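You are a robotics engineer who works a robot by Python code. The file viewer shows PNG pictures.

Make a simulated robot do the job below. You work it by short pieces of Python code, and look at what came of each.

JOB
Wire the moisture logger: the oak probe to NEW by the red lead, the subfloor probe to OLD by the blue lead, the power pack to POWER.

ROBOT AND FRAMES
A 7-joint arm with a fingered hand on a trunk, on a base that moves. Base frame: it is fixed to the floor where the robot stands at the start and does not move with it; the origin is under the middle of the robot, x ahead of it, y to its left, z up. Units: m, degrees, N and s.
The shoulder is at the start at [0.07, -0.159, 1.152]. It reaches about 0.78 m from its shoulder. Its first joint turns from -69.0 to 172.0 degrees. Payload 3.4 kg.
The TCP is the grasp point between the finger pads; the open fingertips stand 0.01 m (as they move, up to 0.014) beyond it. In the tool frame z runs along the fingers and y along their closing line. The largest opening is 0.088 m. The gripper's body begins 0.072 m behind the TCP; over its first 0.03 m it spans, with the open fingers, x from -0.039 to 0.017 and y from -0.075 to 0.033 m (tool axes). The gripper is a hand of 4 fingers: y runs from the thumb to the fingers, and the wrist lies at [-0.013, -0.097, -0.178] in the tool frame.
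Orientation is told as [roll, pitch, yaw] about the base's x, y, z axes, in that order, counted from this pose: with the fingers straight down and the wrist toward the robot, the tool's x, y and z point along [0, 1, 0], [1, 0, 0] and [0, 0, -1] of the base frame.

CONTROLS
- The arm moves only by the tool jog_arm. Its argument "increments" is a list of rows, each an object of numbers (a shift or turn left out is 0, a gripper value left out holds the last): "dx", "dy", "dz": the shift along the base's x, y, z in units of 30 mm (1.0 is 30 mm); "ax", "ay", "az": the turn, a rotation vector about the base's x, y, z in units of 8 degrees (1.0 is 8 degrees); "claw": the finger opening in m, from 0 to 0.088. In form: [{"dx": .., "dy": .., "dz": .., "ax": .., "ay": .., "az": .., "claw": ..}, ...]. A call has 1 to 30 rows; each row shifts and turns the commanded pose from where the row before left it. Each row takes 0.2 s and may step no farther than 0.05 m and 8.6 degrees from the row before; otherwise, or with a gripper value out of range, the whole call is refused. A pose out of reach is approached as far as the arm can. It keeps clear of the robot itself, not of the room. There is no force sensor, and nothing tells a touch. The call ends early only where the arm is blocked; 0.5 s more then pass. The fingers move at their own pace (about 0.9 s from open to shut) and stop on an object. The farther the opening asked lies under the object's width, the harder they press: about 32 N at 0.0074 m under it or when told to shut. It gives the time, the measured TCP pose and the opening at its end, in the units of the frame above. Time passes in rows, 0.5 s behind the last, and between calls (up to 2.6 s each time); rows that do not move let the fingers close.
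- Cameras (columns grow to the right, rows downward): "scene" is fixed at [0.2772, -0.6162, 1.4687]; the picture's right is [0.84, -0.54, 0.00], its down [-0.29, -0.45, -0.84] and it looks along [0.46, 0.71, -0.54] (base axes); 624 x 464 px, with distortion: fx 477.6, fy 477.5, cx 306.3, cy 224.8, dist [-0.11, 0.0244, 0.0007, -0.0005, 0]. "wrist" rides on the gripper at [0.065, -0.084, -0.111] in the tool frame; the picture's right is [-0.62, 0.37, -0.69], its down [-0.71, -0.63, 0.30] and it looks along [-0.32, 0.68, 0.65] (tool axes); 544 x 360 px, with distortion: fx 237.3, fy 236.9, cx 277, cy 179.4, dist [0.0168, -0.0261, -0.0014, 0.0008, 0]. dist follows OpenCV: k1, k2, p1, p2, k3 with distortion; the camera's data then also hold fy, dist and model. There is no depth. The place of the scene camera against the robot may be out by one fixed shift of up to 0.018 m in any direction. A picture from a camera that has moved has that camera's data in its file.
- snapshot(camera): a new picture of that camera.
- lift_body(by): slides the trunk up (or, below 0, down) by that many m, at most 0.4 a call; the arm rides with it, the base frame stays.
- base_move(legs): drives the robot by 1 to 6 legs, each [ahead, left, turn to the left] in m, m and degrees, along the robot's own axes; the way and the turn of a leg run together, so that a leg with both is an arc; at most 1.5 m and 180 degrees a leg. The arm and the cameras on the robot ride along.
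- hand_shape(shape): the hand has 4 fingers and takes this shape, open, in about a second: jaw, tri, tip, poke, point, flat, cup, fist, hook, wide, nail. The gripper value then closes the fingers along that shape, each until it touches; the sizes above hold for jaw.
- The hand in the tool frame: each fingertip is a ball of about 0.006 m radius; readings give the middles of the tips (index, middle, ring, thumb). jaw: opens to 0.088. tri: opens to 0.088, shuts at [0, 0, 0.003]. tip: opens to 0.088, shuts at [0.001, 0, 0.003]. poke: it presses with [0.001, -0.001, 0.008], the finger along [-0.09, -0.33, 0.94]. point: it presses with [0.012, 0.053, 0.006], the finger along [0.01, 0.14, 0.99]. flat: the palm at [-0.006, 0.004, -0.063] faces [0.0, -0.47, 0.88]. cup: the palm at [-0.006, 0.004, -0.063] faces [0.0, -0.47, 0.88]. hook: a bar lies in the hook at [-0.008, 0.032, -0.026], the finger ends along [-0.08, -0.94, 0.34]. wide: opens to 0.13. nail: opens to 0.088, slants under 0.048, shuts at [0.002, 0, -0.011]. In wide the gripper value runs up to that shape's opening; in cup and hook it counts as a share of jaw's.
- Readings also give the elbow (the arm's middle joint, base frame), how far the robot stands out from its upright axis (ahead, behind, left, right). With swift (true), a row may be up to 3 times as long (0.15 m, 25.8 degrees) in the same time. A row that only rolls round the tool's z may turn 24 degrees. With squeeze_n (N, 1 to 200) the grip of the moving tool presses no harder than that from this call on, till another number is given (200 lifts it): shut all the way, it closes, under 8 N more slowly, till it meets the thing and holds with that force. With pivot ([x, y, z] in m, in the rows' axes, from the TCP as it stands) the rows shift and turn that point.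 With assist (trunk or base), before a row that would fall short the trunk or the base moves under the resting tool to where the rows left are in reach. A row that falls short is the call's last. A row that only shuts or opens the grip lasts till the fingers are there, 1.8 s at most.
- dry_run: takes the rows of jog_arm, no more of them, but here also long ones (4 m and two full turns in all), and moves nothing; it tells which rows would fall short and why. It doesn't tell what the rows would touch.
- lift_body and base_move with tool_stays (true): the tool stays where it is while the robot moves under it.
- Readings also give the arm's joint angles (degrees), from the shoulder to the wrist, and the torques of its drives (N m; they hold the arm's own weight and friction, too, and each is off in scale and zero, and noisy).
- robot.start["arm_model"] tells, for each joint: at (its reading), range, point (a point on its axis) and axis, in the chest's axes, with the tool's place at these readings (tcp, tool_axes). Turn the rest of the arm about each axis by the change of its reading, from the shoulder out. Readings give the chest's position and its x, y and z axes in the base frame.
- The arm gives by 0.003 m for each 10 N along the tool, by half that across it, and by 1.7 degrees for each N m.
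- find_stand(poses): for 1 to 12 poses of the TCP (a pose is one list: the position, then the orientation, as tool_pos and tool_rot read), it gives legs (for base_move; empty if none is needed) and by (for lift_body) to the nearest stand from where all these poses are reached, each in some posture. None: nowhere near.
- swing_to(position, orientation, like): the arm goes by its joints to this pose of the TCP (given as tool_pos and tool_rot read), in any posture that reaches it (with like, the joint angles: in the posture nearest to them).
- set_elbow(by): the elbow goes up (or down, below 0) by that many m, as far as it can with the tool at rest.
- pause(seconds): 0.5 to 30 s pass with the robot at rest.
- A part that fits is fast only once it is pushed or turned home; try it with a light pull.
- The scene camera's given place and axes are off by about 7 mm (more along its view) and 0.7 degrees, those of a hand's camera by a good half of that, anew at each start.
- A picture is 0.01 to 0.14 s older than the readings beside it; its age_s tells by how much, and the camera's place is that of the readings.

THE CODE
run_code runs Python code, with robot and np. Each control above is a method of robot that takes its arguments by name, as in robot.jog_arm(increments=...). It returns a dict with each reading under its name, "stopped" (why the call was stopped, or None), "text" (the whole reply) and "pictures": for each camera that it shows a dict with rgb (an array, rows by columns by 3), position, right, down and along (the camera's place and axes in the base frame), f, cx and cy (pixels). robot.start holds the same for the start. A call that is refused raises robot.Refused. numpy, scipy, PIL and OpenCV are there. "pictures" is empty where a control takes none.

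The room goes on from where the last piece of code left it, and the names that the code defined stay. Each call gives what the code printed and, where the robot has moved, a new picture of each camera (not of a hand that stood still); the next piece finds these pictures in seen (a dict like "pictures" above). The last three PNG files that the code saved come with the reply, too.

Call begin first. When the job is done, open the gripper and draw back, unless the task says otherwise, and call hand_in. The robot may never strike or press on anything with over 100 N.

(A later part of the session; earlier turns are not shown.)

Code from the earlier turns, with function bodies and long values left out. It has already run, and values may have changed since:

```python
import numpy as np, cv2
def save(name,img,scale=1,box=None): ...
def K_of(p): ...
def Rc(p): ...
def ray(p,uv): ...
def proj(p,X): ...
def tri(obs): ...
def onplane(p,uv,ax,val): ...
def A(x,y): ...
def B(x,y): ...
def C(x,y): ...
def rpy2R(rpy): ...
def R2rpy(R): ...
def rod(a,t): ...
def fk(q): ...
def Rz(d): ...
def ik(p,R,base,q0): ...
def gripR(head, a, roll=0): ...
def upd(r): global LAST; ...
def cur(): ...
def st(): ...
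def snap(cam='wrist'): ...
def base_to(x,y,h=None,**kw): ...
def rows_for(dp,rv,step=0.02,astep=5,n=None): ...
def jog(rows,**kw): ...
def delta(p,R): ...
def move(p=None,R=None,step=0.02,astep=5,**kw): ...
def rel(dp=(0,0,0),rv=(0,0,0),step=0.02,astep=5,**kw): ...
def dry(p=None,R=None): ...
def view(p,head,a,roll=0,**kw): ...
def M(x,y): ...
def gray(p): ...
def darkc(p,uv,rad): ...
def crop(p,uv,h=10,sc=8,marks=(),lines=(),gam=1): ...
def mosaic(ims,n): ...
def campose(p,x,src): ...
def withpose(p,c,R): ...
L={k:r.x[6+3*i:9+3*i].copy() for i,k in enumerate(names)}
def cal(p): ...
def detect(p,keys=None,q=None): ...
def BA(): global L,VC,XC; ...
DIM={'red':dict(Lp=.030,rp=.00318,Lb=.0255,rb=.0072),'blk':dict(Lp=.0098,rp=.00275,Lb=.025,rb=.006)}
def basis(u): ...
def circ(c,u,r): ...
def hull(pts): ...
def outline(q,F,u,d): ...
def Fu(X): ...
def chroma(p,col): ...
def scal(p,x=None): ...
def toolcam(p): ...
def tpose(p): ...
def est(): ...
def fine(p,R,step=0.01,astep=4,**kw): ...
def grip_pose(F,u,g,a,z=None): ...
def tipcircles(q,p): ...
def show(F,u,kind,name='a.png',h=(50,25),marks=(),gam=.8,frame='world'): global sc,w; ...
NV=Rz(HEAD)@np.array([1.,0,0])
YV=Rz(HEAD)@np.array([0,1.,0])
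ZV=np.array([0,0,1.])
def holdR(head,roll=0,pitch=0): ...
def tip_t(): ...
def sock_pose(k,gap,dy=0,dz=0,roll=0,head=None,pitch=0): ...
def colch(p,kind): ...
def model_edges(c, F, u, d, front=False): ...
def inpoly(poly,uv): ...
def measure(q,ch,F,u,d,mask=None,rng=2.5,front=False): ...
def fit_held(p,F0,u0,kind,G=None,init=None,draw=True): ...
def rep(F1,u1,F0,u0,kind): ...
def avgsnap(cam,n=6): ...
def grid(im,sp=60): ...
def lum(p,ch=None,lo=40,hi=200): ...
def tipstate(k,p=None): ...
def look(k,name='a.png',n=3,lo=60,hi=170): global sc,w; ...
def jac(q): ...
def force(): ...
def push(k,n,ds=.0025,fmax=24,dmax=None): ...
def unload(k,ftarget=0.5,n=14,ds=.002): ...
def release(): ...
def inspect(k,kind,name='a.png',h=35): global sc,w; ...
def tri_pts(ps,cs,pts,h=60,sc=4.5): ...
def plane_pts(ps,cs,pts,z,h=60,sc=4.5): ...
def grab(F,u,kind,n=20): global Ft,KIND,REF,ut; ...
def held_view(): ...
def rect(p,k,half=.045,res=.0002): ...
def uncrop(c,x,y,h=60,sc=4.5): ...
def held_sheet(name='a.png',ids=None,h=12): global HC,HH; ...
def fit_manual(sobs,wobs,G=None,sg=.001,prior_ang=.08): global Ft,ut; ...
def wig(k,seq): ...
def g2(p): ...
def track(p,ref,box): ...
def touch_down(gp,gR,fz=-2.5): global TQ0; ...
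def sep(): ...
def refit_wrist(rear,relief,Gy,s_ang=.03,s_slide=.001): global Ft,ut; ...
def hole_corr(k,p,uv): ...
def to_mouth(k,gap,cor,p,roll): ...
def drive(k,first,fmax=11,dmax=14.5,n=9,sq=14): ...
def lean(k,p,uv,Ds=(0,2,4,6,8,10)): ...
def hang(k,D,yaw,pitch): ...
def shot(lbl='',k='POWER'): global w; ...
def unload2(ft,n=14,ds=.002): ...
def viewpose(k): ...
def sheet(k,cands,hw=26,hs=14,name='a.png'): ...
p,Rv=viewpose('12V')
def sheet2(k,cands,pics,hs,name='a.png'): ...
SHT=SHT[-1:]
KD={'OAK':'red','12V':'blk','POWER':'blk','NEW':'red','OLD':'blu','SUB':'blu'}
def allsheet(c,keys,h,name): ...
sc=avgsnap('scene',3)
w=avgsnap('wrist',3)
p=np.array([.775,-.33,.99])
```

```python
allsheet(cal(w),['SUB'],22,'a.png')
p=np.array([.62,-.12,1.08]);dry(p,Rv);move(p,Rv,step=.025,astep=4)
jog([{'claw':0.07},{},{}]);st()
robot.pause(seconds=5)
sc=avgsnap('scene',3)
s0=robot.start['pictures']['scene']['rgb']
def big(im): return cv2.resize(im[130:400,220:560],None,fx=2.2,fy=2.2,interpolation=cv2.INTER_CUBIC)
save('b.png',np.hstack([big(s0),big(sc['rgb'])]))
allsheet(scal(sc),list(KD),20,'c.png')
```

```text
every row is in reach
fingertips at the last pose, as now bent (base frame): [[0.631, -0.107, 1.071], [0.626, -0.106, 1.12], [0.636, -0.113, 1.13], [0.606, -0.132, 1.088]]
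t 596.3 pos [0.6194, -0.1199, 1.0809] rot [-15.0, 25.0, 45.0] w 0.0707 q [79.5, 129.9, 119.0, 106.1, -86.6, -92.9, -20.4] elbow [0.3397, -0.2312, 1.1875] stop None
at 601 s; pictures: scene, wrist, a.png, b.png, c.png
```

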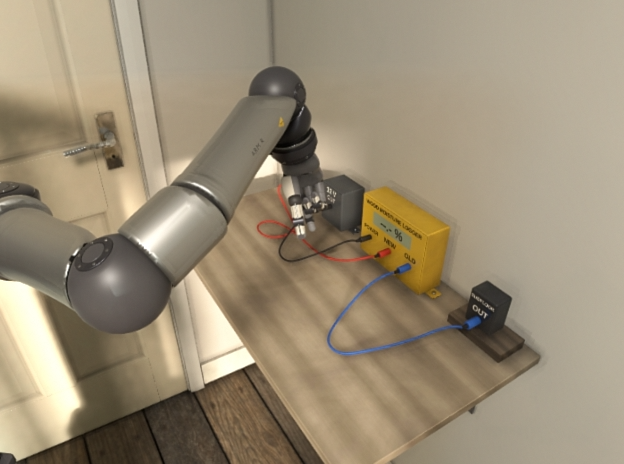

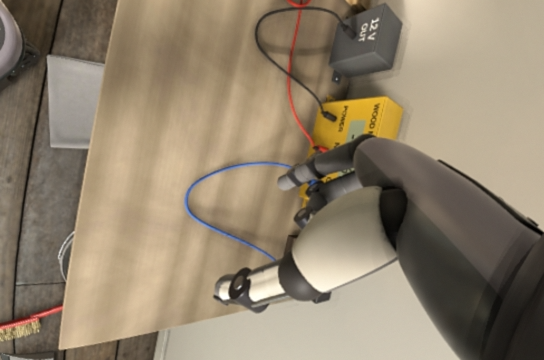

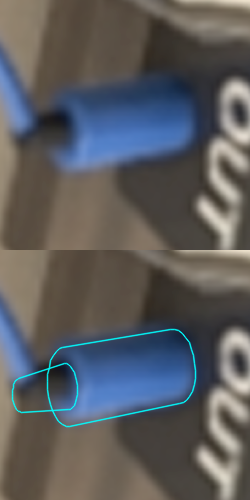

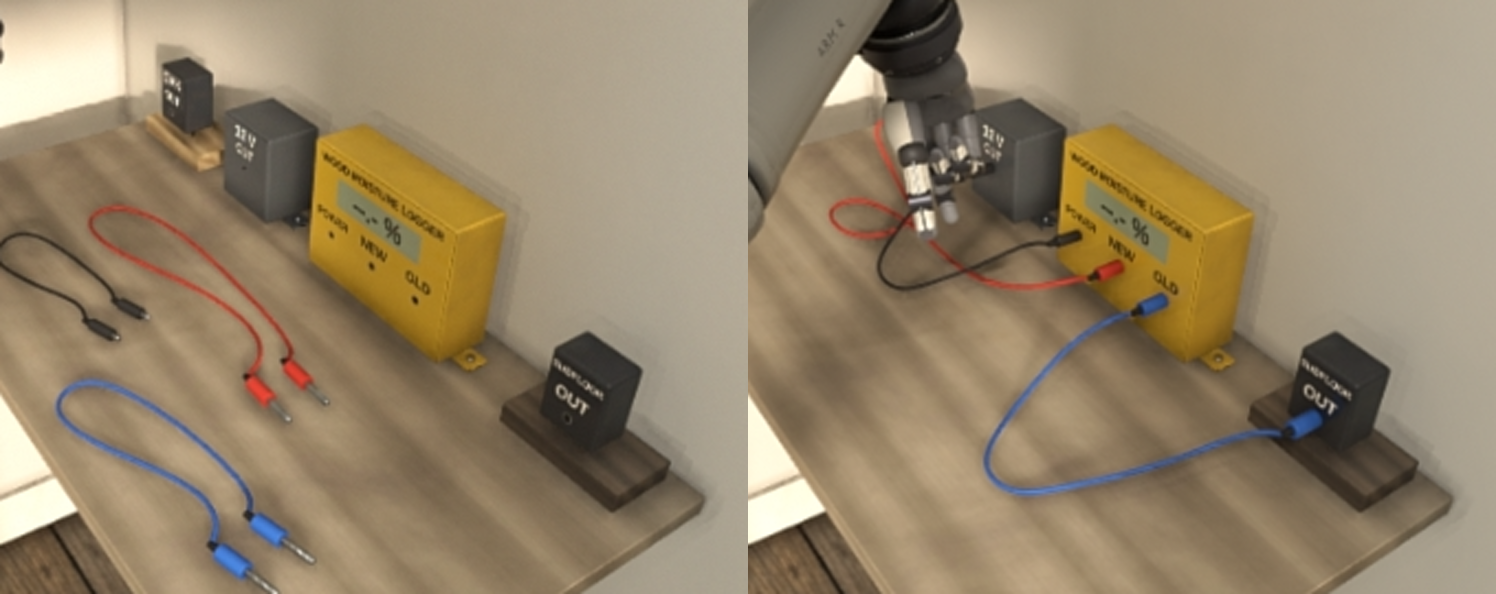

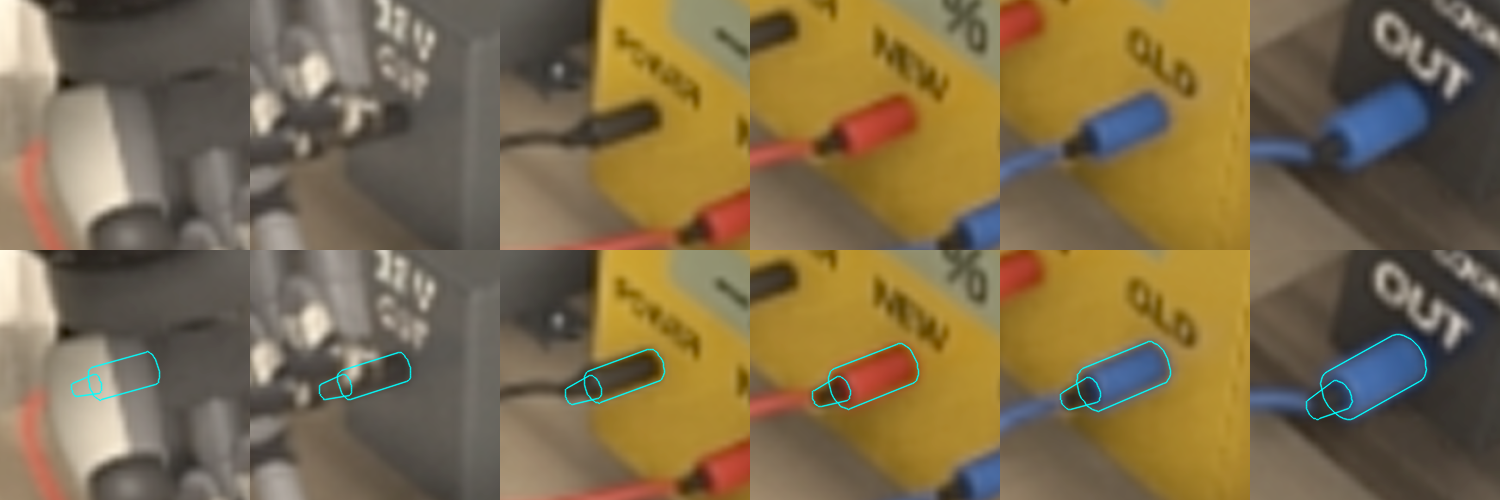

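Request:
hand_in()

```text
Handed in.
```

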